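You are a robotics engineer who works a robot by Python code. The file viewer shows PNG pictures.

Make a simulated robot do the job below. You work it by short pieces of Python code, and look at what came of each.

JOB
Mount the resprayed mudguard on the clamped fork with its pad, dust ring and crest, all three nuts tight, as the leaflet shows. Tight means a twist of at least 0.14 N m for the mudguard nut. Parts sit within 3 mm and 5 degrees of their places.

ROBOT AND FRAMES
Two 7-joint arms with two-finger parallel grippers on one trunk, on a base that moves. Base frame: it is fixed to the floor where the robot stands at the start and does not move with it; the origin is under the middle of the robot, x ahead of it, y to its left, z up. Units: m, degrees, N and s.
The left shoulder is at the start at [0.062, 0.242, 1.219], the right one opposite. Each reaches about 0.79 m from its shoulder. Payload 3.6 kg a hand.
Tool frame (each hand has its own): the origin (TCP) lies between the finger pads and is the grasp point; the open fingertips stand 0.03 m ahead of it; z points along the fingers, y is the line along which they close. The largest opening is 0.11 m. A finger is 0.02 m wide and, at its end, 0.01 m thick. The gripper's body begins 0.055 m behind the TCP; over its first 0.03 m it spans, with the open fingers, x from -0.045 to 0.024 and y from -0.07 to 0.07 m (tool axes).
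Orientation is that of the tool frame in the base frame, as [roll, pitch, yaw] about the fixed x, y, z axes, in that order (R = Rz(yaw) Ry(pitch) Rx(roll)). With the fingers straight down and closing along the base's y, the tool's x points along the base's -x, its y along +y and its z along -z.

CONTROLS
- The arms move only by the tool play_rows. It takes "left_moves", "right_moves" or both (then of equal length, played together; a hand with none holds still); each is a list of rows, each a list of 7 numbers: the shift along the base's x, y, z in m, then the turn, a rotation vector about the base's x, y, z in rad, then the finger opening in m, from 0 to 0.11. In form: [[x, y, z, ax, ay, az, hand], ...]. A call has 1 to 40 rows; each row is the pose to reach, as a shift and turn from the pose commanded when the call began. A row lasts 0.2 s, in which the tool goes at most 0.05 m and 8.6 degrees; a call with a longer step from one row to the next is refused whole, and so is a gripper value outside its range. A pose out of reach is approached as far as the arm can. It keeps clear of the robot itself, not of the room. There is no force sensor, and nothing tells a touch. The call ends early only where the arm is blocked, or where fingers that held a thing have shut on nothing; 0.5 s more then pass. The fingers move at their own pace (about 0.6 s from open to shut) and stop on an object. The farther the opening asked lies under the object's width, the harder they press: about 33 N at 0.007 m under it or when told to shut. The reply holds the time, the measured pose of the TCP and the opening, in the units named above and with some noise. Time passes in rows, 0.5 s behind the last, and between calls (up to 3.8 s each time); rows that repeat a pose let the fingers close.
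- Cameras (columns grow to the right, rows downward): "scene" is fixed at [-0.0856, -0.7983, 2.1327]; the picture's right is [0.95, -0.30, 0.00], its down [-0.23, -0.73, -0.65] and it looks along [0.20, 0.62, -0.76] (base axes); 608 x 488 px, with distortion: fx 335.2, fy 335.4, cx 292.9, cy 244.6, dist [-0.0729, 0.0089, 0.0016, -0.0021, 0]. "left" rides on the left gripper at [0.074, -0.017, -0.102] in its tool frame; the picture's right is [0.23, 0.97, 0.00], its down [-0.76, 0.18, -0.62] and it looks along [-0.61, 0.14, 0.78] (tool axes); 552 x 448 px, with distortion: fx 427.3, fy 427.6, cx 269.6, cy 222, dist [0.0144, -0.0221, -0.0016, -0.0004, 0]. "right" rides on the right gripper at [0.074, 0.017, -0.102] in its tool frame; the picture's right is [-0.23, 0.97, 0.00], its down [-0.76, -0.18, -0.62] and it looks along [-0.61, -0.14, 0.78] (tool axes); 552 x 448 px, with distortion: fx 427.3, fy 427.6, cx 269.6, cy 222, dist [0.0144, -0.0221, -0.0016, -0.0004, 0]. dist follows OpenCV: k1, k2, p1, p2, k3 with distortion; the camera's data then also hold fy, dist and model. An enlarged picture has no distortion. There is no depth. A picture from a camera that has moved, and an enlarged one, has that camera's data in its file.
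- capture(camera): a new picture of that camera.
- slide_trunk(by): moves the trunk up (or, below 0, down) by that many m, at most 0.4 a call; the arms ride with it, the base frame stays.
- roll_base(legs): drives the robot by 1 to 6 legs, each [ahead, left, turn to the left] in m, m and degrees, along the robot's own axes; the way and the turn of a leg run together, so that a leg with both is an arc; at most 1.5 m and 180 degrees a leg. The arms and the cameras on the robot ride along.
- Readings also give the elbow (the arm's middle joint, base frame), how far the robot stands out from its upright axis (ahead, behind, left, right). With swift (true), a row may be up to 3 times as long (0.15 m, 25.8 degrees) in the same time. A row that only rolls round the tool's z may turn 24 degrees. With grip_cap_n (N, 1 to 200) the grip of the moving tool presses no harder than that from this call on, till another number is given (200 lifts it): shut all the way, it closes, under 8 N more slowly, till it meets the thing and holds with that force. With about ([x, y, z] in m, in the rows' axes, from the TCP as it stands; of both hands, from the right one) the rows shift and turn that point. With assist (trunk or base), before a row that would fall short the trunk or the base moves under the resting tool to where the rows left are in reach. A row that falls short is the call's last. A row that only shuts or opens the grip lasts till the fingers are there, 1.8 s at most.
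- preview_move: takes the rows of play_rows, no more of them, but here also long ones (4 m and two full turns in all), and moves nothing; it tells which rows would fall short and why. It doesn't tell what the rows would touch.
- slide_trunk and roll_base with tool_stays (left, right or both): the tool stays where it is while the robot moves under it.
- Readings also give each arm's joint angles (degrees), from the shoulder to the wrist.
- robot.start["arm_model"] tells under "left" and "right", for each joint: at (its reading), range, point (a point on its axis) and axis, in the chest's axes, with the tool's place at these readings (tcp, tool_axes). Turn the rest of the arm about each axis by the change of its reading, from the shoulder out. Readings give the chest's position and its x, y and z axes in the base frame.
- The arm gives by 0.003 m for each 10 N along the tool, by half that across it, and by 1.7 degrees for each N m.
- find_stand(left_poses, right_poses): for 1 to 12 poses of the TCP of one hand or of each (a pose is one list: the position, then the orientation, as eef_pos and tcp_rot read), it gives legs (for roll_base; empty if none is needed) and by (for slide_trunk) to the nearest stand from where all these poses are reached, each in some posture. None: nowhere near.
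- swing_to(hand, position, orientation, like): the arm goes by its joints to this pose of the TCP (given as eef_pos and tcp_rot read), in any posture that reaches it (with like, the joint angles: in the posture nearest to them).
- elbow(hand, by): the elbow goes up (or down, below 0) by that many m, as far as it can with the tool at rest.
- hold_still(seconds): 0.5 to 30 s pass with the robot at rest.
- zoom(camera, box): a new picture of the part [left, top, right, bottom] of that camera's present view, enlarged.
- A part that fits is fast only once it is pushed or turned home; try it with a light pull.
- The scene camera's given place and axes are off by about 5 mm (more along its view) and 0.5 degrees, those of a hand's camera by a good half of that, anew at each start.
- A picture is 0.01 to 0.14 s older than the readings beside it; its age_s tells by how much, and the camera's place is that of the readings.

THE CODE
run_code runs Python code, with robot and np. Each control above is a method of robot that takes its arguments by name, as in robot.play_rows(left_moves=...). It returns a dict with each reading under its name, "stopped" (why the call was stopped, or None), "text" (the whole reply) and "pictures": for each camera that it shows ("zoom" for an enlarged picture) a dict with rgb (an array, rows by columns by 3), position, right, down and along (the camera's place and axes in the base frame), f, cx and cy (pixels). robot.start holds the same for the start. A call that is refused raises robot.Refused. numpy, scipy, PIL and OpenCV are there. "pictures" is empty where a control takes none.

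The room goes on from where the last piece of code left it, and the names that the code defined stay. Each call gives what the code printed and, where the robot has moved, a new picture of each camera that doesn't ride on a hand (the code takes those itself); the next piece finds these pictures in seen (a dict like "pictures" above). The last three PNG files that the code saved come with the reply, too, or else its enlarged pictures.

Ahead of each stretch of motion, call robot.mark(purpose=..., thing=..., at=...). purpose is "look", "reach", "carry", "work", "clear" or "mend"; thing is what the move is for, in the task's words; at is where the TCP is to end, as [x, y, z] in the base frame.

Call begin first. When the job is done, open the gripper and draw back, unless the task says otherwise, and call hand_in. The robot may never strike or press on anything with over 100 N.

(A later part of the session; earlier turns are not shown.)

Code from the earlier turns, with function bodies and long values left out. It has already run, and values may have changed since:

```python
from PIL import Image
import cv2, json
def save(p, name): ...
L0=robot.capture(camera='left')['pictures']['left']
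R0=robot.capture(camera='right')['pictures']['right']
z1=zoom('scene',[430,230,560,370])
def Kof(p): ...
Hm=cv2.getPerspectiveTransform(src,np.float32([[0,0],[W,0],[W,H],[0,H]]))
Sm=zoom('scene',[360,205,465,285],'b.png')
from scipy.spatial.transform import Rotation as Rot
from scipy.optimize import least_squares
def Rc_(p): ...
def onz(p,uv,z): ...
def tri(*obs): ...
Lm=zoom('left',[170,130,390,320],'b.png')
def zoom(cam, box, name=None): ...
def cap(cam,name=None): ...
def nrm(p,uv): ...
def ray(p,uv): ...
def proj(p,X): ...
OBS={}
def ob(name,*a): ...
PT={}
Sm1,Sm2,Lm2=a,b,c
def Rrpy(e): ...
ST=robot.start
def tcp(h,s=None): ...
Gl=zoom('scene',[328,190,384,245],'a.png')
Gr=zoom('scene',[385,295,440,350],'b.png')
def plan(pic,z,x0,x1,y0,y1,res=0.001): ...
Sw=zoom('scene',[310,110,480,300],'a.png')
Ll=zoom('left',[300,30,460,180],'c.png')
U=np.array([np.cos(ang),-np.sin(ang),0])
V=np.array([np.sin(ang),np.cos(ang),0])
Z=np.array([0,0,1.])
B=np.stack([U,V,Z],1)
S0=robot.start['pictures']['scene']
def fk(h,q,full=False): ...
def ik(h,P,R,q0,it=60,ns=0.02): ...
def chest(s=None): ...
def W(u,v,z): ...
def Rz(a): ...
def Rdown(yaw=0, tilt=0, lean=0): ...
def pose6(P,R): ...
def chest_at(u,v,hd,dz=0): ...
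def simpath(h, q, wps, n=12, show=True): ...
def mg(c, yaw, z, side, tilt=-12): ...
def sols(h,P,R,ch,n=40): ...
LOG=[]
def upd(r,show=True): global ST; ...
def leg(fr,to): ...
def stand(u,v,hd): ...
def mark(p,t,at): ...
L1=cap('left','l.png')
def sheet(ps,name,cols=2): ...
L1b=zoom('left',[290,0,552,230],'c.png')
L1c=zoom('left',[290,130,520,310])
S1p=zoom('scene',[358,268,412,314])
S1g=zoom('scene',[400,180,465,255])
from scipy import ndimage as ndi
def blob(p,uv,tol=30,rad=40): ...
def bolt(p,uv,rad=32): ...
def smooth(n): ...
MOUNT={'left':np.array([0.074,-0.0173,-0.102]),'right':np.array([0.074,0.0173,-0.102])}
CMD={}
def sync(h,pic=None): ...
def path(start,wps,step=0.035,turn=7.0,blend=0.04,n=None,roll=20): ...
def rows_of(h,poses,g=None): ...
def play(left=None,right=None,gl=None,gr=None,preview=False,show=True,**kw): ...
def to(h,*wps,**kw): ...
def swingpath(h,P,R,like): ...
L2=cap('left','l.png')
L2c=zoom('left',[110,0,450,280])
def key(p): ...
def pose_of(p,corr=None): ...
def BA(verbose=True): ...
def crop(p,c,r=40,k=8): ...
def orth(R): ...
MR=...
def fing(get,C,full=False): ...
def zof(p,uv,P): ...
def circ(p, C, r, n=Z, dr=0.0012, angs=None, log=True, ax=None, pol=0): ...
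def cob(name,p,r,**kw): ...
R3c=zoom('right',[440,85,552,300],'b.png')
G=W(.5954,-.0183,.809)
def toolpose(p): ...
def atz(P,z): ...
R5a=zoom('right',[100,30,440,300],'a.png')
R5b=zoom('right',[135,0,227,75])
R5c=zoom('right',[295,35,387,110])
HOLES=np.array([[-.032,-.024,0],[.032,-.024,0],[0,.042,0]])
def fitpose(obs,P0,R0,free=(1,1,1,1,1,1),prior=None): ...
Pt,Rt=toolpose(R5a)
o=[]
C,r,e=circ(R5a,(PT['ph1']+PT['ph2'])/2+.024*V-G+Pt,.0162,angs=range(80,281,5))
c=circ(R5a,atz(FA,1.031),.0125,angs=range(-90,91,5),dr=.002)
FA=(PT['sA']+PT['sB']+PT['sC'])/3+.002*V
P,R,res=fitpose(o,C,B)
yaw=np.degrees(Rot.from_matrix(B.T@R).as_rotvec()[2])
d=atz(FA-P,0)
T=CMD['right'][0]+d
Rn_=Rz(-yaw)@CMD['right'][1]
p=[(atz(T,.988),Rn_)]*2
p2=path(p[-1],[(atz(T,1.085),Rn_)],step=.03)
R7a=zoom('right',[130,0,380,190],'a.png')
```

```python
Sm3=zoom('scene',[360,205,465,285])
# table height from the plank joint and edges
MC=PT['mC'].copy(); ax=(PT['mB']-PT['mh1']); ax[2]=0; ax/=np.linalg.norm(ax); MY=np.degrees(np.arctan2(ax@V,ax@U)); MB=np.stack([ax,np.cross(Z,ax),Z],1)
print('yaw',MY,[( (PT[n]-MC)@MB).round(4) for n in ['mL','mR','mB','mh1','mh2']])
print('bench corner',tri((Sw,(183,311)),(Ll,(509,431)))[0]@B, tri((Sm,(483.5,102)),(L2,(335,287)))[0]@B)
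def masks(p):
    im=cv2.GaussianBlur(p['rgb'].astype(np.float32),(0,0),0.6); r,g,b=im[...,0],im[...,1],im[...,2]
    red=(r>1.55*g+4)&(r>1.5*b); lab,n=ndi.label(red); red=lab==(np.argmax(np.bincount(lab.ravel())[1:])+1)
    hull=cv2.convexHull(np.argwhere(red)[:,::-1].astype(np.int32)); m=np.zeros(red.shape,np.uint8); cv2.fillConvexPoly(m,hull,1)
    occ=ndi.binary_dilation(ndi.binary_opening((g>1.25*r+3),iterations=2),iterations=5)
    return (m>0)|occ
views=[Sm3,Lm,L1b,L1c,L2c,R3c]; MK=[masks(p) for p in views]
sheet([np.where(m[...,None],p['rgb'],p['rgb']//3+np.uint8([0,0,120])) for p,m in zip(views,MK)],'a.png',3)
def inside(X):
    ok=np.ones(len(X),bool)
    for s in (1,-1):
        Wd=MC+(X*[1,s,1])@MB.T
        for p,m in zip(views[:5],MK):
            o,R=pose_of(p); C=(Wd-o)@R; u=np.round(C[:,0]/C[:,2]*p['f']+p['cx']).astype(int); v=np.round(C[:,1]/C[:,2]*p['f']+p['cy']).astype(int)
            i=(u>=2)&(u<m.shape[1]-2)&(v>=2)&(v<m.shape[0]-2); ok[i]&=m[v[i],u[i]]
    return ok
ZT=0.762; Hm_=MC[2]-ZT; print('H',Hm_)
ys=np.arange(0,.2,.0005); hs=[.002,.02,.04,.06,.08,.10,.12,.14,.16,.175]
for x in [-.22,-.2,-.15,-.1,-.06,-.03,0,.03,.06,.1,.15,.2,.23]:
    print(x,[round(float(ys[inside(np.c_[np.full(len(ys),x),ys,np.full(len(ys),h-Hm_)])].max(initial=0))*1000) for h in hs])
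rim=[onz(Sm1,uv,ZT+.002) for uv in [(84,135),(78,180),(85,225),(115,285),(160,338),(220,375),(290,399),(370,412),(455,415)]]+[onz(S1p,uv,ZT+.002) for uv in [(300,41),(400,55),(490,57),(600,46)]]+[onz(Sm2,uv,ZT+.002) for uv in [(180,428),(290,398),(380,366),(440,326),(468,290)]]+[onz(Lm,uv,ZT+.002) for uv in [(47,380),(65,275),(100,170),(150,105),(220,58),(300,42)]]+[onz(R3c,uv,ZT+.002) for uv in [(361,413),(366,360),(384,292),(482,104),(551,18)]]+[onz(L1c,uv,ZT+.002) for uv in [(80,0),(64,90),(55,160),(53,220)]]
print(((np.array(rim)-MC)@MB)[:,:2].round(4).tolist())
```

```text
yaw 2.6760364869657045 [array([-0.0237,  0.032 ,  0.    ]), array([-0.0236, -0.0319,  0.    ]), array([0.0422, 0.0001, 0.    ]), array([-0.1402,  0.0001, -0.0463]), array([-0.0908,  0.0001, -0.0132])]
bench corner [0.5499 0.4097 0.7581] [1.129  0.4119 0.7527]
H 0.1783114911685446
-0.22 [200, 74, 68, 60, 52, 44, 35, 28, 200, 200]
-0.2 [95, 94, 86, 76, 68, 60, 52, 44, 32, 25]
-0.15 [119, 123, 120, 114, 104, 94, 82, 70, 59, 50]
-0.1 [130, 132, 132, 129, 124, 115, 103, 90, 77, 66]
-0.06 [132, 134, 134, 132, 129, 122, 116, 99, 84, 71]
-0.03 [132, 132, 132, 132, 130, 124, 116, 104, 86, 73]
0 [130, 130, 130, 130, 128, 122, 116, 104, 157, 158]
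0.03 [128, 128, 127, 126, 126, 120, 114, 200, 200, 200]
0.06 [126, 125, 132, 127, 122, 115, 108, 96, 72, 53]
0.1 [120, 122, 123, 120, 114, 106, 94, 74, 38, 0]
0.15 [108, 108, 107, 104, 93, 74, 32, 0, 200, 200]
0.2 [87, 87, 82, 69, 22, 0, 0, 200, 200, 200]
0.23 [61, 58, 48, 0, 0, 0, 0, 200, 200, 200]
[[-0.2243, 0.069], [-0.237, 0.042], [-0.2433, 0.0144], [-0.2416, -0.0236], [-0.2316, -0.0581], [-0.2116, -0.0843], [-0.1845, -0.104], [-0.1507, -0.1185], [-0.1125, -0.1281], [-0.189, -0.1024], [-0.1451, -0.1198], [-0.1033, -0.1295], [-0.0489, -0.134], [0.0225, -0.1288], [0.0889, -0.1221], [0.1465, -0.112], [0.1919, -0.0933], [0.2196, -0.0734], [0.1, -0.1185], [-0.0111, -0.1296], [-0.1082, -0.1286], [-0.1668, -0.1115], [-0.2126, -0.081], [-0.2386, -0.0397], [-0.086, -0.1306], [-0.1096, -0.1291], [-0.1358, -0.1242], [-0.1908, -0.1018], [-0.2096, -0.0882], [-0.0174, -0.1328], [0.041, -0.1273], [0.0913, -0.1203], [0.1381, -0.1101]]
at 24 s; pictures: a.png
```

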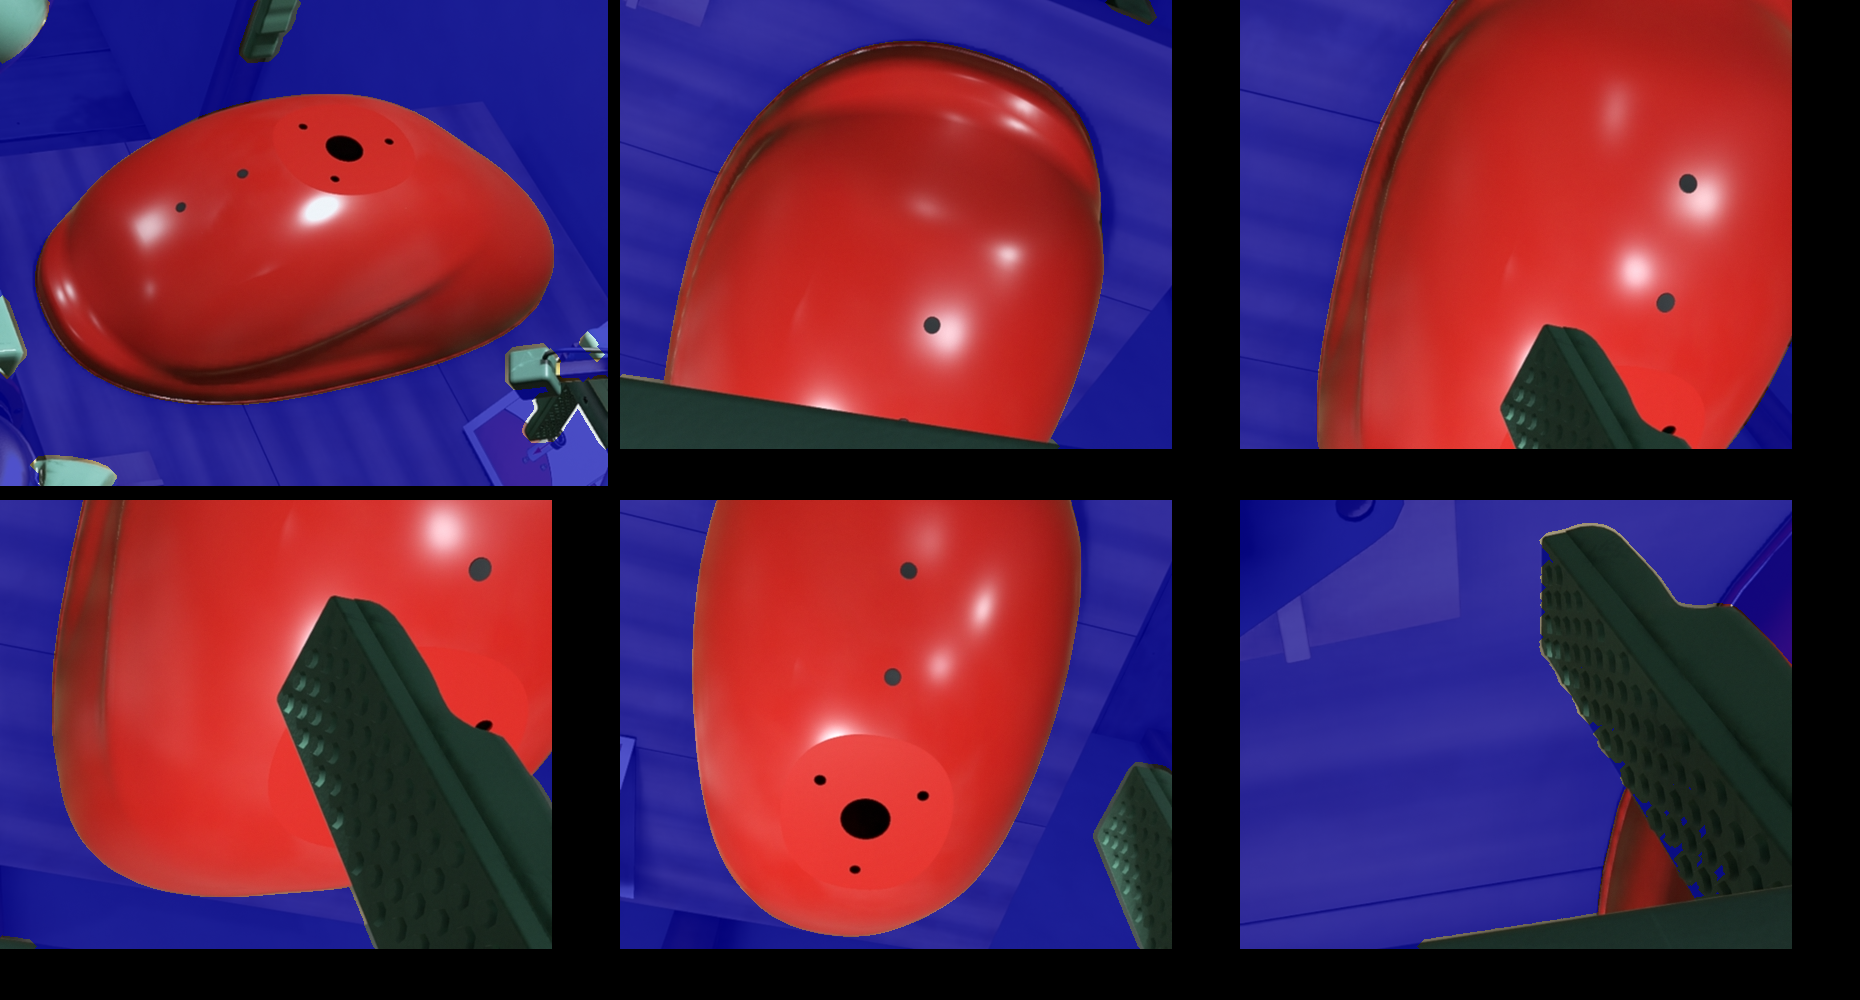

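```python
Sm4=zoom('scene',[385,238,440,282],'a.png')
g=np.clip((Sm4['rgb'].astype(float)/255)**0.6*255,0,255).astype(np.uint8)
def wid(x): return np.interp(x,[-.2,-.15,-.1,-.06,-.03,0,.03,.06,.1,.15],[.094,.122,.131,.133,.132,.130,.127,.124,.118,.106])
g=cv2.resize(g,None,fx=2,fy=2,interpolation=cv2.INTER_CUBIC)
for x in [-.1,-.07,-.04,-.01,.02,.05,.08]:
    for h in [0,.02,.04,.06,.08,.1]:
        uv=proj(Sm4,MC+MB@[x,-wid(x),h-Hm_])[0]*2; cv2.circle(g,(int(uv[0]),int(uv[1])),3,(0,255,255),-1)
Image.fromarray(g).save('a.png')
R7b=zoom('right',[100,130,552,310],'b.png'); L2d=zoom('left',[0,110,160,285],'c.png')
```

```text
at 24 s; pictures: a.png, b.png, c.png
```

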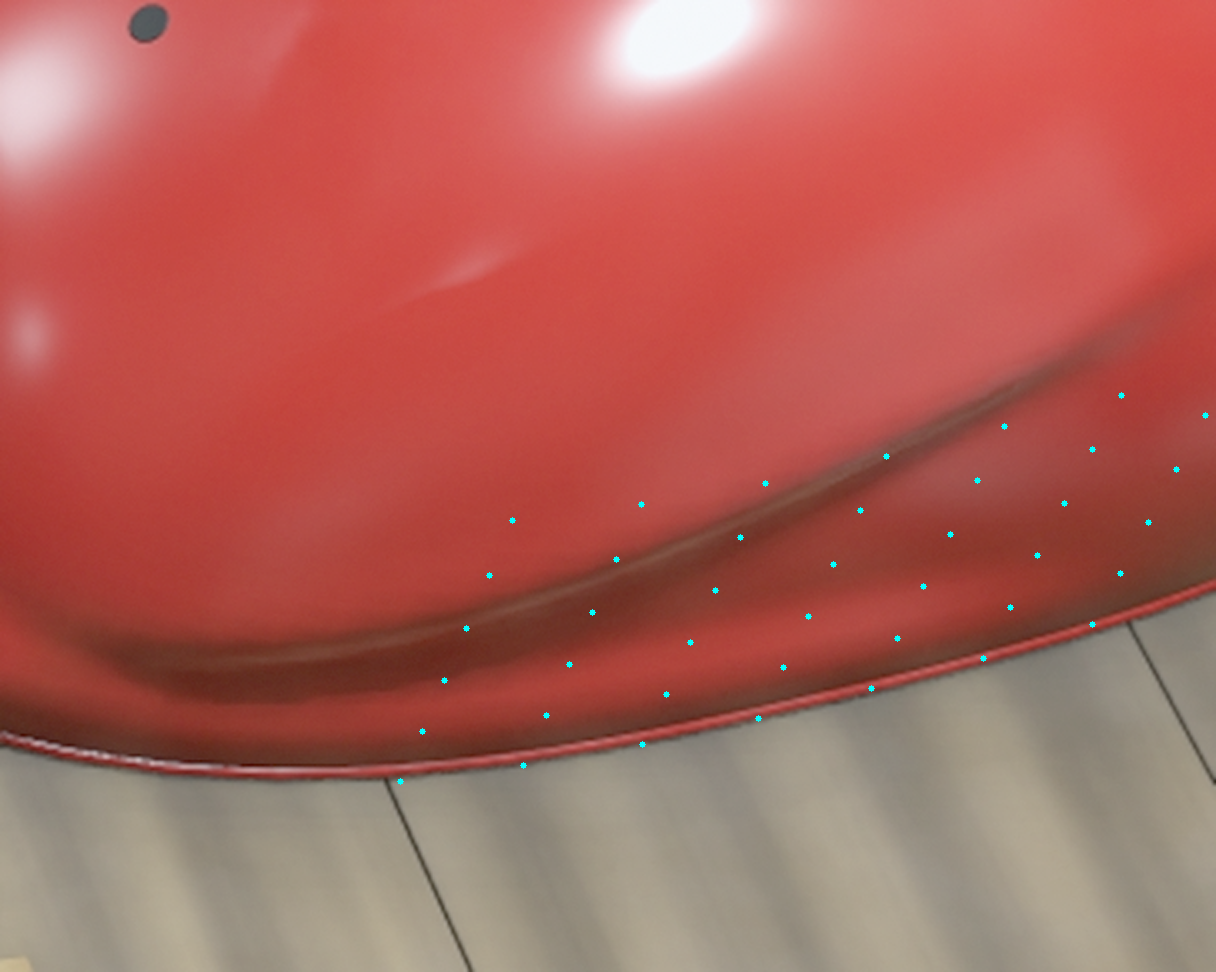

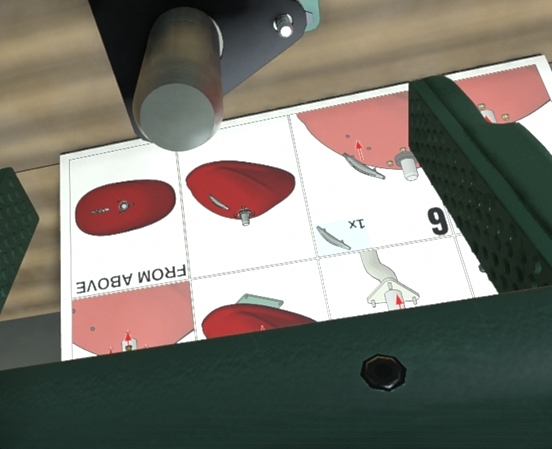

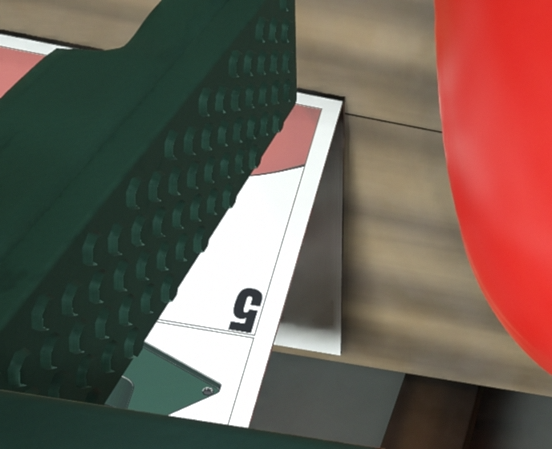

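```python
def lf(x,y): return (z1,tuple(cv2.perspectiveTransform(np.float32([[[x,y]]]),np.linalg.inv(Hm))[0,0]))
LP=[tri((z1,(103,163)),(L2d,(344,99)),(R7b,(544,55))),tri((z1,(249,431)),(R7b,(60,154))),tri(lf(408,607),(R7b,(456,233))),tri(lf(794,608),(R7b,(320,257))),tri(lf(1180,609),(R7b,(191,279))),tri(lf(25,605),(L2d,(254,336)))]
for X,e in LP: print(X@B,e)
LPp=np.array([x[0] for x in LP]); lc=LPp.mean(0); ln=np.linalg.svd(LPp-lc)[2][2]; ln*=np.sign(ln[2]); print(ln@B,np.degrees(np.arccos(ln[2])))
for uv in [(274,35),(482,320)]:
    o_,v_=ray(z1,uv); print((o_+v_*((lc-o_)@ln)/(v_@ln))@B)
Gs=zoom('scene',[440,235,510,305],'a.png')
# outline of the hand, drawn on the pictures to check it
def box(x0,x1,y0,y1,z0,z1): return np.array([[x,y,z] for x in (x0,x1) for y in (y0,y1) for z in (z0,z1)])
def handboxes(h,w=.11):
    cam=MOUNT[h]+box(-.019,.019,-.014,.014,-.026,0)@MR[h].T
    return {'f1':box(-.01,.01,w/2,w/2+.015,-.055,.03),'f2':box(-.01,.01,-w/2-.015,-w/2,-.055,.03),'body':box(-.024,.024,-.06,.06,-.115,-.055),'back':box(-.047,-.024,-.03,.03,-.11,-.06),'cam':cam,'wrist':box(-.04,.04,-.04,.04,-.19,-.115)}
def drawboxes(p,P,R,bx):
    g=p['rgb'].copy()
    for k,b in bx.items():
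        uv=proj(p,P+b@R.T).round().astype(int)
        for i in range(8):
            for j in (1,2,4):
                if not i&j: cv2.line(g,tuple(map(int,uv[i])),tuple(map(int,uv[i+j])),(255,0,255),1)
    return g
sheet([drawboxes(Gs,*CMD['right'],handboxes('right')),drawboxes(Gl,*toolpose(L0),handboxes('left')),drawboxes(S1g,*toolpose(L1),handboxes('left')),drawboxes(Gr,*toolpose(R0),handboxes('right'))],'a.png')
```

```text
[0.9222 0.0216 0.7617] [0.0018 0.0003 0.0018]
[ 0.9183 -0.3981  0.7675] [0.0012 0.0012]
[ 0.9953 -0.0828  0.8766] [0.0001 0.0001]
[ 0.9924 -0.1863  0.8807] [0.0001 0.0001]
[ 0.9894 -0.289   0.8845] [0.0001 0.0001]
[0.989  0.0126 0.8862] [0.0005 0.0005]
[-0.8575  0.0102  0.5144] 59.043447838582665
[1.076  0.0261 1.0197]
[ 1.0732 -0.3983  1.0234]
at 24 s; pictures: a.png
```

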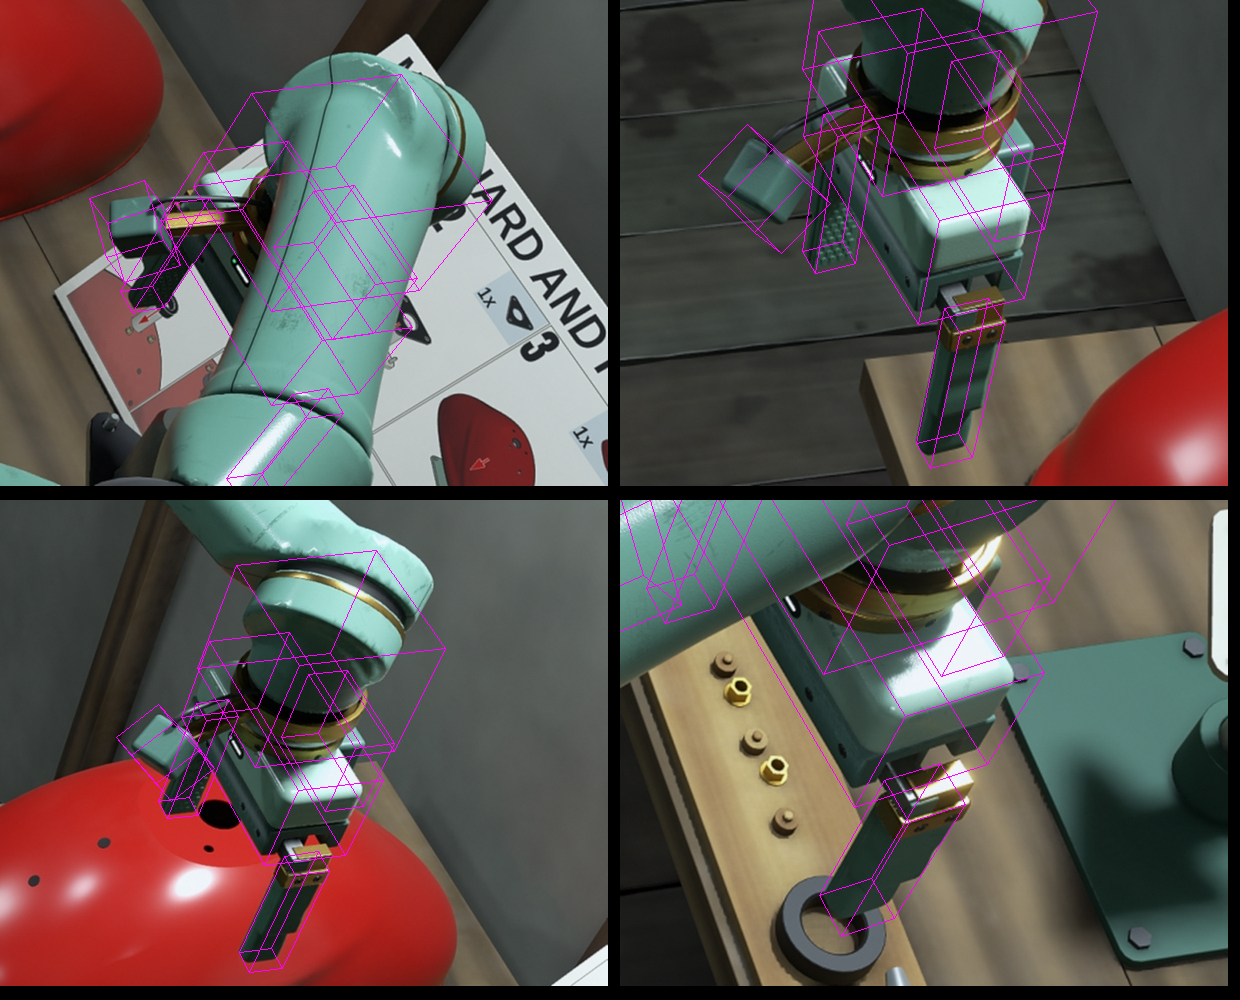

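```python
def hand_on(side,lat=.125,h0=.048,tau=14,x0=-.01,ya=2.0):
    # pose in the mudguard's frame (origin: centre hole, x to the rear)
    R=B.T@Rdown(90*side-ya*side,-tau); tip=np.array([x0,side*lat,h0-Hm_])
    return tip-R@[.01,0,.03],R
def mpose(M,hp): return M[0]+M[1]@hp[0],M[1]@hp[1]
M0=(MC,MB); MF=(atz(FA,.9645),Rz(90)@B)
prof=np.array([[0,.178],[.07,.178],[.086,.16],[.104,.14],[.116,.12],[.124,.1]]); prof=np.concatenate([np.linspace(prof[i],prof[i+1],30) for i in range(5)])
for tau in [10,12,14,16,18]:
    hp=hand_on(-1,tau=tau); P,R=mpose(MF,hp); bx=handboxes('right')
    cam=hp[0]+bx['cam']@hp[1].T
    print(tau,{k:round(float((((P+b@R.T)-lc)@ln).min())*1000) for k,b in bx.items()},'cam-dome',round(1000*min(np.hypot(*(prof-[abs(c[1]),c[2]+Hm_]).T).min() for c in cam)))
def virt(pose,std):
    x,y,hd=ST['robot x, y, heading']; Q=Rz(hd-std[2]); return np.array([x,y,0])+Q@(pose[0]-[std[0],std[1],0]),Q@pose[1]
SA=stand(.33,.2,2.7); SB=stand(.33,-.42,50)
SIDE={'left':1,'right':-1}
def up(M,dz): return (M[0]+dz*Z,M[1])
pl={}
for h,s in SIDE.items():
    pl[h]=[virt(mpose(up(M0,.12),hand_on(s,.15)),SA),virt(mpose(M0,hand_on(s,.14)),SA),virt(mpose(M0,hand_on(s,.118)),SA),virt(mpose(up(M0,.3),hand_on(s,.118)),SA),virt(mpose(up(MF,.275),hand_on(s,.118)),SB),virt(mpose(MF,hand_on(s,.118)),SB),virt(mpose(MF,hand_on(s,.14)),SB),virt(mpose(up(MF,.22),hand_on(s,.15)),SB)]
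play(left=pl['left'],right=pl['right'],preview=True)
```

```text
10 {'f1': 30, 'f2': 25, 'body': 43, 'back': 24, 'cam': 144, 'wrist': 50} cam-dome 5
12 {'f1': 30, 'f2': 25, 'body': 40, 'back': 21, 'cam': 140, 'wrist': 45} cam-dome 8
14 {'f1': 30, 'f2': 25, 'body': 36, 'back': 17, 'cam': 136, 'wrist': 39} cam-dome 12
16 {'f1': 29, 'f2': 24, 'body': 33, 'back': 14, 'cam': 131, 'wrist': 34} cam-dome 17
18 {'f1': 29, 'f2': 24, 'body': 30, 'back': 10, 'cam': 127, 'wrist': 29} cam-dome 21
8 every row is in reach
at 24 s; pictures: scene
```

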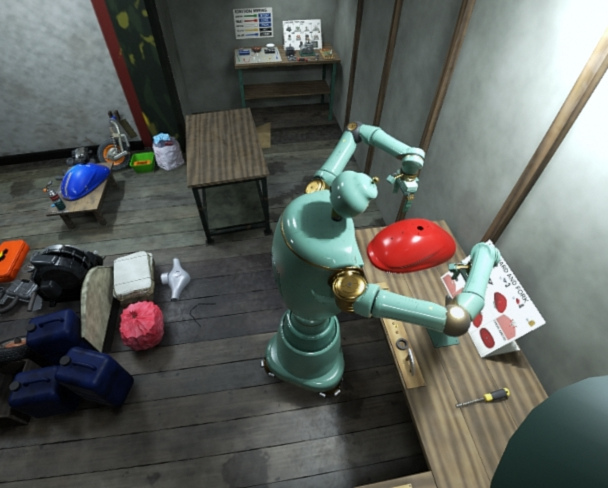

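```python
def heading(s=None):
    a=np.array((s or ST)['chest axes'])[1]; return np.degrees(np.arctan2(-a[0],a[1]))
def rawtool(p):
    return p['position']-Rc_(p)@MR[p['cam']].T@MOUNT[p['cam']]
def drive(*stds):
    h0=heading(); cur=np.r_[ST['robot x, y, heading'][:2],h0]; legs=[]
    for s in stds: legs.append(leg(cur,s)); cur=s
    r=upd(robot.roll_base(legs=legs)); Q=Rz(heading()-h0)
    d=np.mean([m-Q@CMD[h][0] for h in SIDE for m in (tcp(h)[0],rawtool(cap(h)))],0); d[2]=0
    for h in SIDE:
        CMD[h]=(Q@CMD[h][0]+d,Q@CMD[h][1]); print(h,'off',((tcp(h)[0]-CMD[h][0])@B*1000).round(1))
    return r
TAU=15.5
for h,s in SIDE.items(): print(mpose(M0,hand_on(s,.125,tau=TAU))[0]@B)
mark('reach','mudguard',mpose(M0,hand_on(-1,.125,tau=TAU))[0])
r=drive(SA)
L8=zoom('left',[0,0,400,300],'a.png'); R8=zoom('right',[200,0,552,280],'b.png')
pp={h:to(h,mpose(up(M0,.13),hand_on(s,.16,tau=TAU)),mpose(M0,hand_on(s,.142,tau=TAU)),n=22,blend=.06) for h,s in SIDE.items()}
for h in pp:
    # lowest clearance of the fingertips over the dome on the way
    tips=np.array([P+R@[x,y,.03] for P,R in pp[h] for x in (-.012,.012) for y in (-.07,.07)]); X=(tips-MC)@MB
    print(h,'min lateral below the top',abs(X[X[:,2]<.015,1]).min())
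play(**pp,preview=True)
```

```text
[0.8191 0.3536 0.8362]
[0.8325 0.0686 0.8362]
left [0.7312 0.4218 1.1956] [179.9, 0.0, 173.6] 0.1099 [137.4, 44.9, -108.6, 111.1, -95.9, 110.7, -154.1]
right [0.8759 0.0211 1.0849] [179.8, 0.1, 174.1] 0.1099 [106.5, 37.3, -94.2, 87.0, 134.4, -112.4, 86.0]
t 26.1 base [0.3349 0.1996] 2.7
left off [-1.4 -0.6 -0.4]
right off [-0.   0.6 -0.1]
left min lateral below the top 0.13763094835967904
right min lateral below the top 0.13763094835967898
22 every row is in reach
at 26 s; pictures: scene, a.png, b.png
```

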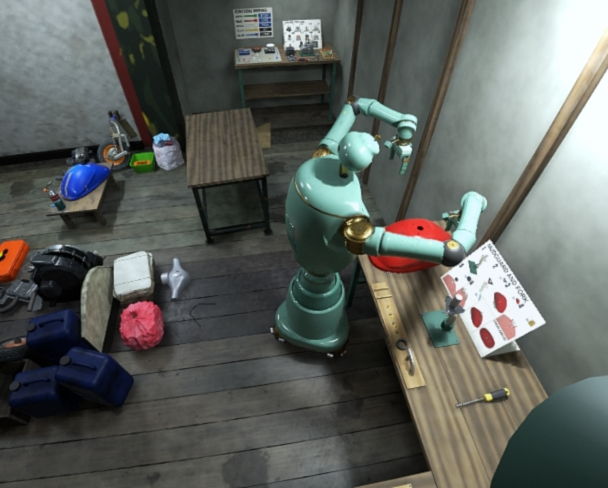

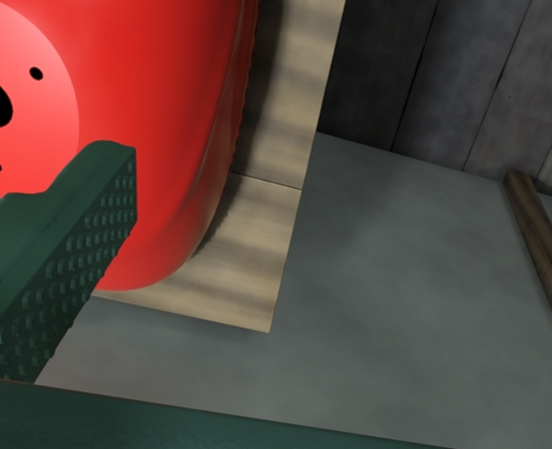

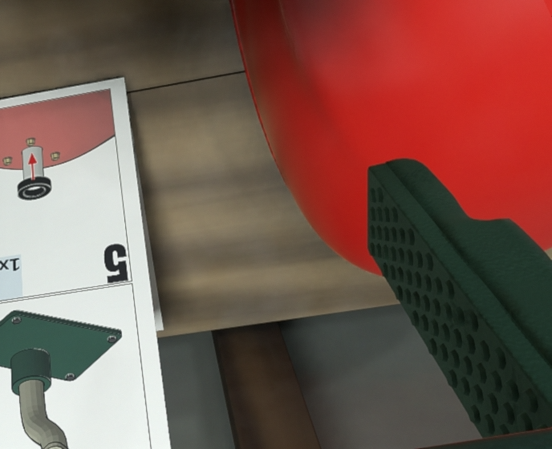

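```python
L8a=zoom('left',[0,20,110,110]); ob('mL',cob('mL',L8a,.004))
BA(['mL','mC','mR','mB','mh1','mh2'])
def mframe():
    c=(PT['mL']+PT['mR']+PT['mB']+PT['mC'])/4; ax=(PT['mB']-PT['mh1']); ax[2]=0; ax/=np.linalg.norm(ax); return c+ax*.0015,np.stack([ax,np.cross(Z,ax),Z],1)
M0=MC,MB=mframe()
pp={h:to(h,mpose(up(M0,.13),hand_on(s,.16,tau=TAU)),mpose(M0,hand_on(s,.142,tau=TAU)),n=22,blend=.06) for h,s in SIDE.items()}
for h in pp: print(h,'camera lowest',min((P+handboxes(h)['cam']@R.T)[:,2].min() for P,R in pp[h]))
print('leaflet',min((((P+b@R.T)-lc)@ln).min() for P,R in pp['right'] for b in handboxes('right').values()))
play(**pp)
L9=cap('left','l.png');R9=cap('right','r.png'); S9=zoom('scene',[360,180,475,285],'a.png')
```

```text
mL [130.5 112.2] d mm 7.36 err 0.023 shift [-1.42  1.15  0.  ]
mh1 [0.6948 0.2053 0.8939] sd [0.8 0.5 1.5] res [0.6 0.8 0.4 0.4]
mh2 [0.7441 0.2076 0.9269] sd [0.9 0.5 1.5] res [0.3 0.3 0.1]
mR [0.8129 0.1789 0.94  ] sd [0.9 0.5 1.4] res [0.1 0.2]
mL [0.8097 0.2428 0.94  ] sd [0.9 0.5 1.4] res [0.4 0.3 0.2]
mB [0.8772 0.214  0.94  ] sd [1.  0.6 1.4] res [0.  0.1]
mC [0.835  0.2119 0.94  ] sd [1.  0.5 1.4] res [0.2 0.5]
scene [ 4.3  1.4 -2.5  3.2  0.7  4.8] [2.3 2.1 1.6 1.2 1.4 1.3]
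left [ 1.5 -0.2  1.5  2.7 -1.7  1.2] [0.3 0.4 1.3 1.4 1.5 1. ]
right [ 0.2 -2.   0.8  4.3 -2.4  0.9] [0.2 0.4 1.3 1.3 1.2 0.9]
cost 38.0 136 shots rms [0.38 0.36 0.32 0.41 0.38 0.41]
left camera lowest 0.9472796165449638
right camera lowest 0.9472796165449638
leaflet 0.037541748808120626
22 rows left at [0.8178 0.372  0.8365] off mm [-0.3  1.   0.6] deg [-0.    0.1   0.03] w 0.1099 q [83.4, 34.4, -107.2, 86.4, -105.9, 61.8, -58.6]
22 rows right at [0.8328 0.0526 0.8359] off mm [-0.7  0.5 -0. ] deg [0.2  0.02 0.06] w 0.1099 q [83.4, 38.1, -107.3, 86.9, 108.8, -61.5, 150.8]
at 31 s; pictures: scene, l.png, r.png, a.png
```

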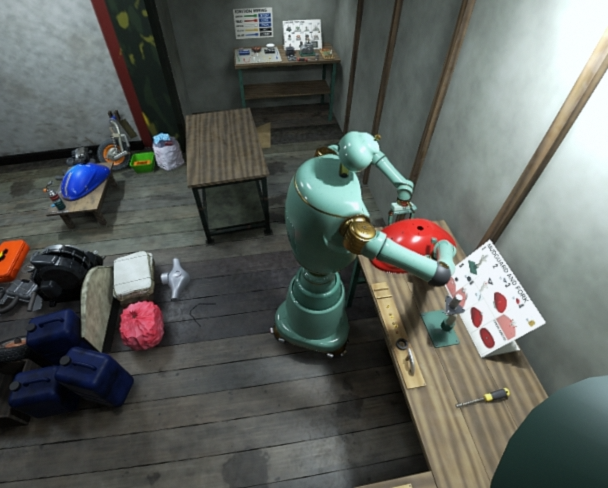

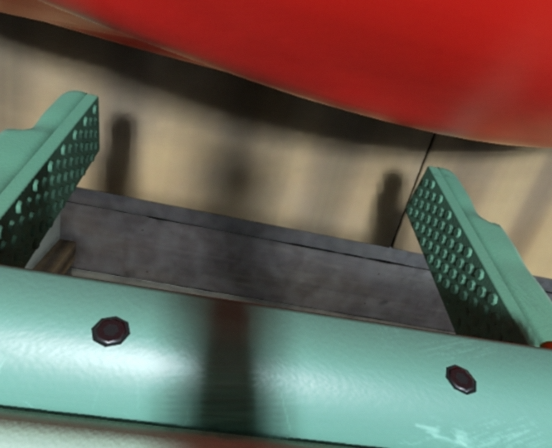

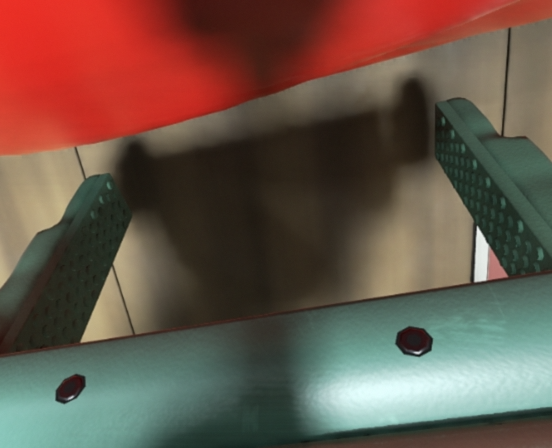

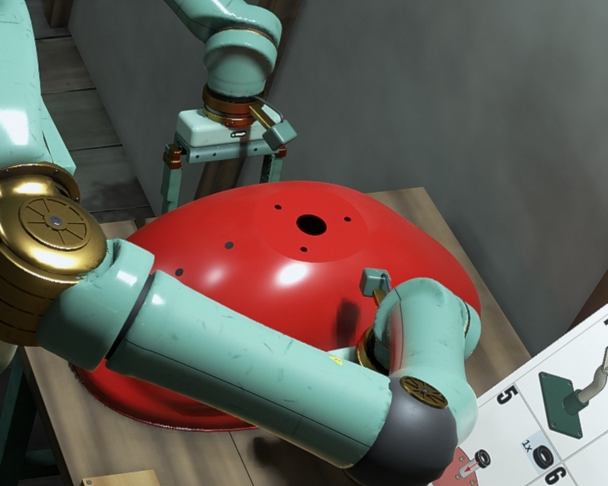

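```python
def both(Ms,lats):
    lats=np.broadcast_to(lats,len(Ms))
    return {h:[mpose(M,hand_on(s,l,tau=TAU)) for M,l in zip(Ms,lats)] for h,s in SIDE.items()}
def give(M):
    for h in SIDE:
        p=cap(h); P,R=tcp(h); R2_=Rc_(p)@MR[h].T
        print(h,'give mm',((P-CMD[h][0])@M[1]*1000).round(1),((rawtool(p)-CMD[h][0])@M[1]*1000).round(1),'deg',(np.degrees(Rot.from_matrix(R@CMD[h][1].T).as_rotvec())@M[1]).round(2),(np.degrees(Rot.from_matrix(R2_@CMD[h][1].T).as_rotvec())@M[1]).round(2))
give(M0)
mark('reach','mudguard',mpose(M0,hand_on(-1,.125,tau=TAU))[0])
l=[.136,.130,.126,.123,.1205]
play(**both([M0]*len(l),l)); give(M0)
L10=cap('left','l.png');R10=cap('right','r.png')
MH=np.array([[-.024,.032,0],[-.024,-.032,0],[.042,0,0],[0,0,0],(PT['mh1']-MC)@MB,(PT['mh2']-MC)@MB]); print(MH)
def dark(p,uv,rad):
    im=p['rgb'][...,0].astype(float); yy,xx=np.mgrid[:im.shape[0],:im.shape[1]]; c=np.array(uv,float)
    for r in (rad+14,rad+5,rad+4):
        d=np.hypot(xx-c[0],yy-c[1]); bg=np.median(im[(d>r)&(d<r+3)]); lo=np.sort(im[d<r])[:8].mean()
        w=np.clip((bg-im)/(bg-lo+1e-6)*1.4-.2,0,1)*(d<r); c=np.array([(w*xx).sum(),(w*yy).sum()])/w.sum()
    return c,2*np.sqrt(w.sum()/np.pi)
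def szoom(X,half=30,name=None):
    u,v=proj(S0,X)[0]; return zoom('scene',[u-half,v-half*.8,u+half,v+half*.8],name)
def mobs(M,idx=range(6),name=None):
    p=szoom(M[0]+M[1]@[-.05,0,-.01],name=name); o=[]
    for i in idx:
        X=M[0]+M[1]@MH[i]; uv=proj(p,X)[0]; rad=p['f']*(.0165 if i==3 else .005)/np.linalg.norm(X-p['position'])*1.25
        c,d=dark(p,uv,rad); print(i,(c-uv).round(1),round(d,1),'mm',((onz(p,c,X[2])-X)@B*1000).round(1)[:2]); o.append((p,c,MH[i]))
    return o
o=mobs(M0,name='a.png')
```

```text
left give mm [-0.3  1.   0.6] [-0.9  0.7  0.1] deg [0.   0.1  0.03] [0.02 0.   0.05]
right give mm [-0.7  0.5 -0. ] [-0.2 -0.2  0.5] deg [0.2  0.01 0.06] [0.23 0.03 0.03]
5 rows left at [0.8186 0.3536 0.8369] off mm [-0.5  4.1  1. ] deg [ 0.6  -0.09 -0.52] w 0.1099 q [83.5, 31.6, -107.4, 85.7, -106.9, 62.4, -56.7]
5 rows right at [0.8316 0.0699 0.8351] off mm [-0.8 -3.7 -0.8] deg [-0.41  0.06  0.28] w 0.1099 q [83.6, 35.5, -107.6, 86.6, 107.7, -61.7, 153.6]
left give mm [-0.3  4.1  1. ] [-2.5  4.1 -0.1] deg [ 0.6  -0.12 -0.52] [ 0.65  0.05 -0.46]
right give mm [-1.  -3.6 -0.8] [ 0.1 -3.6 -1.6] deg [-0.4   0.08  0.28] [-0.4  -0.13  0.16]
[[-0.024   0.032   0.    ]
 [-0.024  -0.032   0.    ]
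 [ 0.042   0.      0.    ]
 [ 0.      0.      0.    ]
 [-0.1405  0.     -0.0461]
 [-0.0912  0.     -0.0131]]
0 [0.7 0.3] 12.1 mm [ 0.3 -0.2]
1 [0.7 0. ] 12.5 mm [ 0.3 -0.1]
2 [0.9 0.4] 12.1 mm [ 0.3 -0.3]
3 [0.8 0.4] 53.8 mm [ 0.3 -0.4]
4 [ 0.1 -0.8] 17.1 mm [0.2 0.5]
5 [ 0.1 -0.2] 18.1 mm [0.1 0.1]
at 32 s; pictures: scene, l.png, r.png, a.png
```

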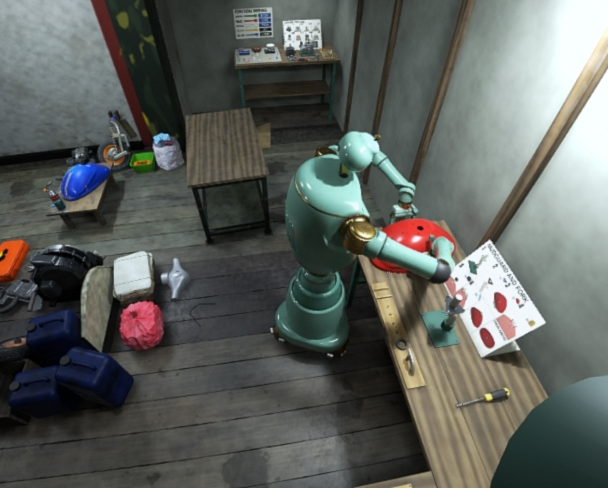

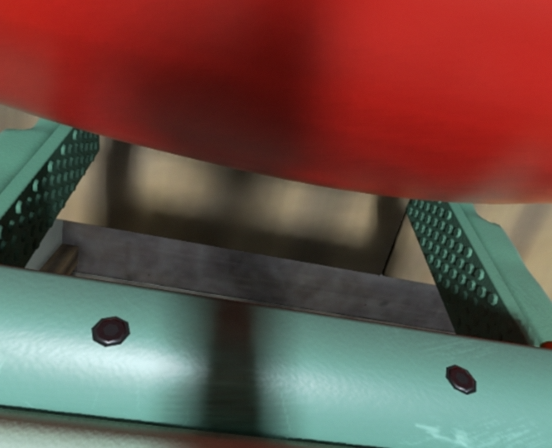

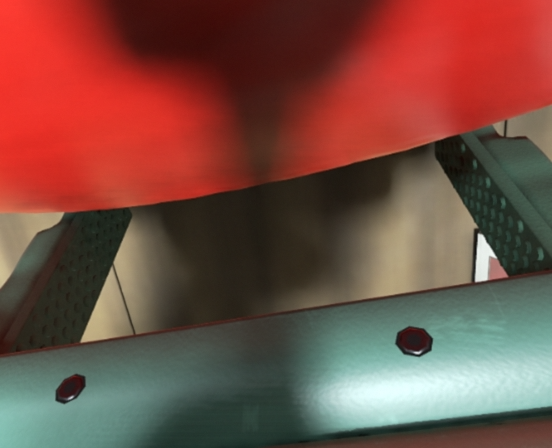

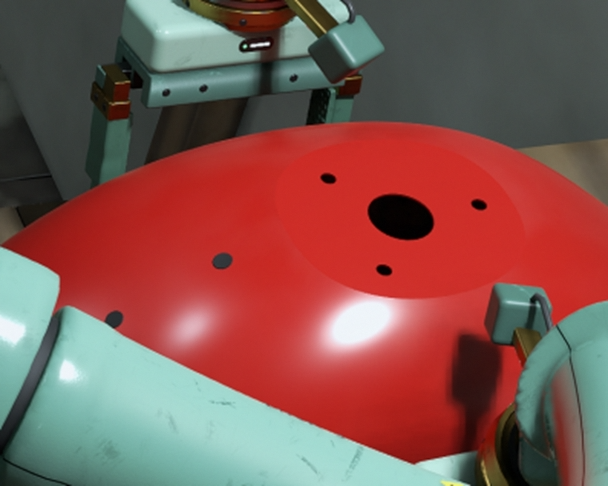

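```python
LAT=.118
def sil(h):
    p=cap(h); im=cv2.GaussianBlur(p['rgb'].astype(np.float32),(0,0),1.0); q=np.log((im[...,0]+6)/(im[...,1]+6)); out=[]
    for x in ([10,70,160,270,370,440,530] if h=='left' else [20,100,180,280,380,470,540]):
        c=q[60:250,x-3:x+4].mean(1); out.append(60+int(np.argmin(np.gradient(c))))
    return out
print(sil('left'),sil('right'))
mark('carry','mudguard',mpose(MF,hand_on(-1,.125,tau=TAU))[0])
play(**both([up(M0,z) for z in (0,.002,.007,.014,.02)],LAT)); give(M0)
print(sil('left'),sil('right'))
o=mobs(up(M0,.02),idx=[0,1,2,3,5],name='a.png')
```

```text
[129, 125, 149, 175, 193, 201, 203] [212, 211, 201, 181, 158, 131, 108]
5 rows left at [0.8189 0.3531 0.8541] off mm [-0.4  6.  -1.8] deg [ 1.1  -0.09 -1.12] w 0.1098 q [85.9, 32.1, -107.3, 87.7, -106.9, 64.6, -56.6]
5 rows right at [0.8328 0.0715 0.8545] off mm [ 0.5 -4.6 -1.4] deg [-0.99 -0.19  1.23] w 0.1095 q [86.0, 36.1, -107.5, 88.7, 109.1, -64.3, 154.9]
left give mm [-0.1  6.  -1.8] [ 1.1  6.  -0.8] deg [ 1.09 -0.15 -1.12] [ 1.18 -0.05 -1.11]
right give mm [ 0.2 -4.6 -1.4] [ 1.2 -5.4 -2.1] deg [-0.99 -0.14  1.23] [-0.98 -0.25  1.25]
[82, 103, 130, 157, 176, 183, 182] [191, 192, 183, 163, 139, 110, 83]
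0 [ -9.2 -36.1] 15.7 mm [ 5.3 25. ]
1 [  3.3 -10.8] 16.3 mm [4.4 6.6]
2 [ 15.9 -36.8] 22.2 mm [18.5 23.1]
3 [-15.5  29.2] 53.9 mm [-15.4 -17.7]
5 [-14.4  28.6] 18.1 mm [-14.  -17.3]
at 34 s; pictures: scene, a.png
```

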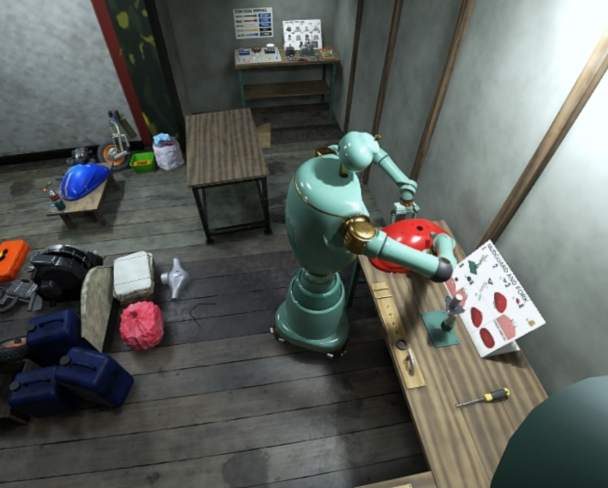

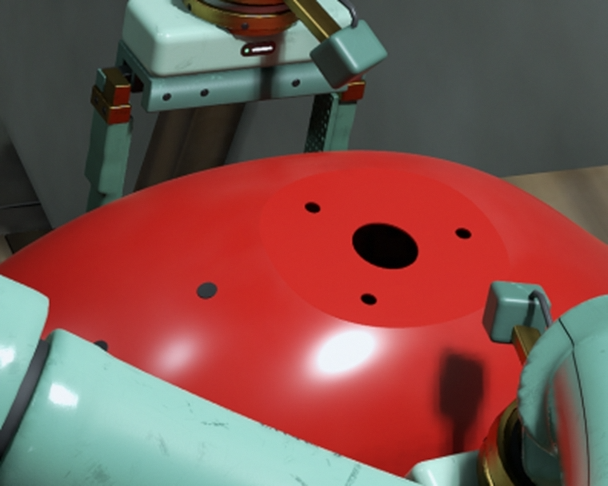

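```python
o=mobs(M0,idx=[0,1,2,3,5])
for s in LOG[-3:]:
    for h in SIDE:
        c,Rch=chest(s); p,r=fk(h,s[h+'_joint angles']); P,R=s['cmd'][h]
        print(s['time'],h,'fk-cmd',((c+Rch@p-P)@MB*1000).round(1),(np.degrees(Rot.from_matrix(orth(Rch@r)@R.T).as_rotvec())@MB).round(2),'tcp-cmd',((tcp(h,s)[0]-P)@MB*1000).round(1),s['chest position'],s['chest axes'][2])
L11=cap('left','l.png');R11=cap('right','r.png')
```

```text
0 [-3.9  1.4] 12.0 mm [-2.3 -0.6]
1 [-3.7  1.2] 12.5 mm [-2.1 -0.5]
2 [-3.7  1.2] 12.1 mm [-2.2 -0.5]
3 [-3.8  1.5] 53.9 mm [-2.2 -0.7]
5 [-4.3  1.2] 18.1 mm [-2.4 -0.5]
31.1 left fk-cmd [-0.8 -0.2 -0.4] [ 0.03 -0.08  0.  ] tcp-cmd [-0.3  1.   0.6] [0.4029, 0.1405, 1.2195] [0.1185, -0.013, 0.9929]
31.1 right fk-cmd [-0.5 -0.4 -0.8] [ 0.19 -0.    0.07] tcp-cmd [-0.7  0.5 -0. ] [0.4029, 0.1405, 1.2195] [0.1185, -0.013, 0.9929]
32.4 left fk-cmd [-1.5  3.1 -1. ] [ 0.62 -0.01 -0.55] tcp-cmd [-0.3  4.1  1. ] [0.403, 0.1405, 1.2195] [0.1186, -0.013, 0.9929]
32.4 right fk-cmd [-0.4 -3.8 -1.1] [-0.32 -0.1   0.29] tcp-cmd [-1.  -3.6 -0.8] [0.403, 0.1405, 1.2195] [0.1186, -0.013, 0.9929]
33.9 left fk-cmd [-0.1  4.4 -1.8] [ 1.07 -0.15 -1.08] tcp-cmd [-0.1  6.  -1.8] [0.4034, 0.1404, 1.2195] [0.1189, -0.013, 0.9928]
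33.9 right fk-cmd [ 0.1 -5.8 -2.1] [-0.94 -0.13  1.23] tcp-cmd [ 0.2 -4.6 -1.4] [0.4034, 0.1404, 1.2195] [0.1189, -0.013, 0.9928]
at 34 s; pictures: l.png, r.png
```

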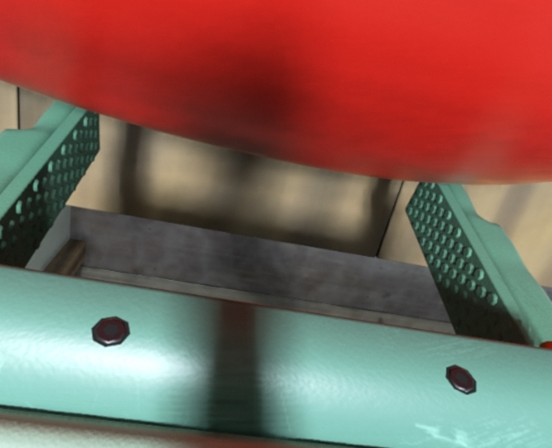

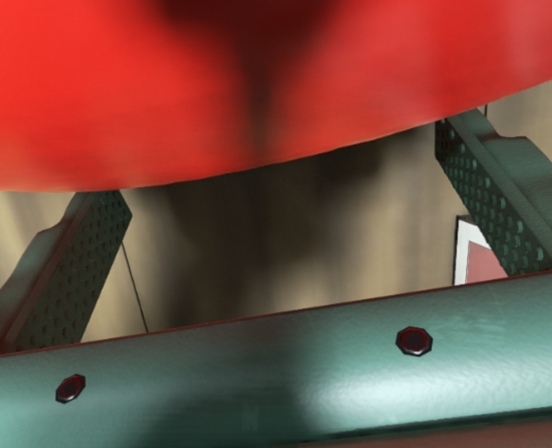

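```python
print('joint 1',[(x@B,e) for x,e in [tri((L2c,(517,137)),(L9,(391,246)),(L10,(384,274)),(L11,(380,256)))]])
print('joint 2',[(x@B,e) for x,e in [tri((L2c,(424,326)),(L8,(303,190)))]])
print('corner',[(x@B,e) for x,e in [tri((Sm,(483.5,102)),(L8,(270,333)),(L2,(335,287)))]])
print('plank',onz(L9,(391,246),.7615)@B,onz(L8,(303,190),.7615)@B,onz(R9,(76,147),.7615)@B,onz(R9,(509,30),.7615)@B,onz(R8,(243,72),.7615)@B,onz(R3c,(366,367),.7615)@B,onz(S1p,(490,61),.7615)@B,onz(Sm2,(290,402),.7615)@B,onz(R7a,(0,395),.7615)@B)
ZT=.7615; Hm_=MC[2]-ZT
def HL(lat=.1211,h0=-.010): return hand_on(1,lat,h0,35,-.008,3.1)
def HR(lat=.1235,h0=.0675): return hand_on(-1,lat,h0,TAU,-.01,2.7)
hp=HL(); cam=hp[0]+handboxes('left')['cam']@hp[1].T; print('cam-dome',min(np.hypot(*(prof-[abs(c[1]),c[2]+Hm_]).T).min() for c in cam))
P,R=mpose(MF,hp)
for k,b in handboxes('left').items():
    X=(P+b@R.T)@B; print(k,X.min(0),X.max(0),'lowest',X[X[:,2].argmin()])
M1=(MC+.085*V,MB)
for SBt in [(.33,-.42,50),(.32,-.46,55),(.32,-.48,62)]:
    SB=stand(*SBt); pl={}
    for h,hp in [('left',HL(.116)),('right',HR(.1185))]:
        pl[h]=[mpose(M1,hp),mpose(up(M1,.3),hp),virt(mpose(up(MF,.275),hp),SB),virt(mpose(up(MF,.13),hp),SB),virt(mpose(MF,hp),SB)]
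    print(SBt); play(left=pl['left'],right=pl['right'],preview=True)
```

```text
joint 1 [(array([0.7383, 0.4061, 0.762 ]), array([0.0012, 0.0014, 0.0012, 0.0003]))]
joint 2 [(array([0.9332, 0.408 , 0.7539]), array([0.0005, 0.0005]))]
corner [(array([1.1239, 0.4089, 0.7569]), array([0.0011, 0.0014, 0.0018]))]
plank [0.7396 0.4057 0.7615] [0.9289 0.4081 0.7615] [0.7391 0.0669 0.7615] [0.9299 0.0904 0.7615] [0.9317 0.0939 0.7615] [0.7372 0.0787 0.7615] [0.7382 0.0768 0.7615] [0.9299 0.0931 0.7615] [ 0.9279 -0.4273  0.7615]
cam-dome 0.017843767009174345
f1 [ 0.5923 -0.3154  0.7645] [ 0.6582 -0.2969  0.8456] lowest [ 0.6418 -0.2995  0.7645]
f2 [ 0.5991 -0.1905  0.7645] [ 0.6649 -0.172   0.8456] lowest [ 0.6486 -0.1747  0.7645]
body [ 0.547  -0.3034  0.8261] [ 0.6272 -0.1795  0.9028] lowest [ 0.5879 -0.1814  0.8261]
back [ 0.5327 -0.2711  0.817 ] [ 0.5834 -0.2086  0.8712] lowest [ 0.5646 -0.2102  0.817 ]
cam [ 0.6225 -0.2473  0.9173] [ 0.6567 -0.2029  0.95  ] lowest [ 0.6502 -0.2065  0.9173]
wrist [ 0.4921 -0.2822  0.8661] [ 0.6048 -0.1965  0.9734] lowest [ 0.5394 -0.1988  0.8661]
(0.33, -0.42, 50)
5 left hand would fall short: row 5 (row 5: joint 5 at its end (1 is at the shoulder); short by 0.066 m and 0.0 degrees; another posture of the arm reaches the last pose; with assist the robot looks for a place from which the rows are in reach)
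(0.32, -0.46, 55)
5 every row is in reach
(0.32, -0.48, 62)
5 every row is in reach
at 34 s; pictures: scene
```

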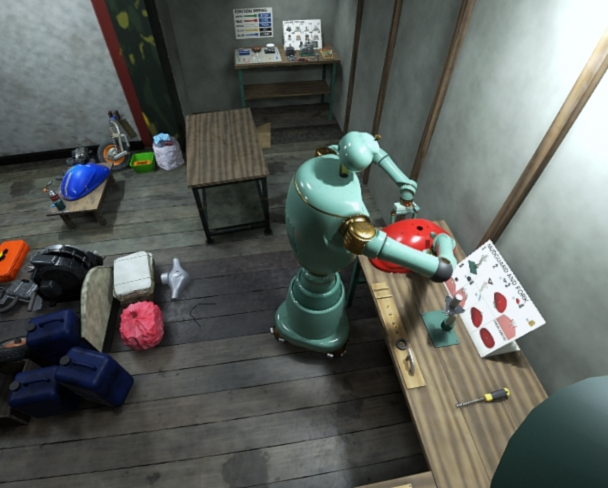

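```python
M1=(MC+.087*V,MB)
mark('mend','mudguard',mpose(up(M1,.02),hand_on(-1,.125,tau=TAU))[0])
Ms=path(up(M0,.02),[up(M1,.02)],step=.016)
pp=both(Ms,LAT)
rel=both([up(M1,.019)]*2,[.1215,.1255])
play(**{h:pp[h]+rel[h] for h in pp}); give(M0)
M1=(M1[0]-.0025*U,MB)
o=mobs(M1,idx=[0,1,2,3,4,5],name='a.png')
L12=cap('left','l.png')
```

```text
10 rows left at [0.8174 0.4415 0.8546] off mm [-1.5  0.  -0.1] deg [-0.    0.1  -0.07] w 0.1099 q [85.6, 43.8, -106.9, 88.0, -102.2, 64.4, -69.1]
10 rows right at [0.8321 0.1569 0.8544] off mm [-0.6  1.3 -0.3] deg [-0.01  0.1  -0.02] w 0.1097 q [86.1, 23.6, -108.1, 83.2, 108.5, -62.6, 163.2]
left give mm [-1.5  0.1 -0.1] [-1.3  0.7  0.3] deg [ 0.    0.1  -0.07] [0.07 0.01 0.03]
right give mm [-0.6  1.3 -0.3] [ 0.3  0.1 -1.6] deg [-0.    0.1  -0.02] [ 0.14  0.06 -0.06]
0 [ 8.7 36.8] 23.4 mm [ -5.7 -26.7]
1 [-15.8 -31.6] 26.6 mm [ 0.6 22.9]
2 [ 21.  -32.2] 21.1 mm [20.3 21.1]
3 [-48.5  10.3] 51.4 mm [-27.5  -3.3]
4 [-33.1   0.1] 10.3 mm [-17.    2.6]
5 [-27.7 -12.7] 11.9 mm [-10.9  11. ]
at 36 s; pictures: scene, a.png, l.png
```

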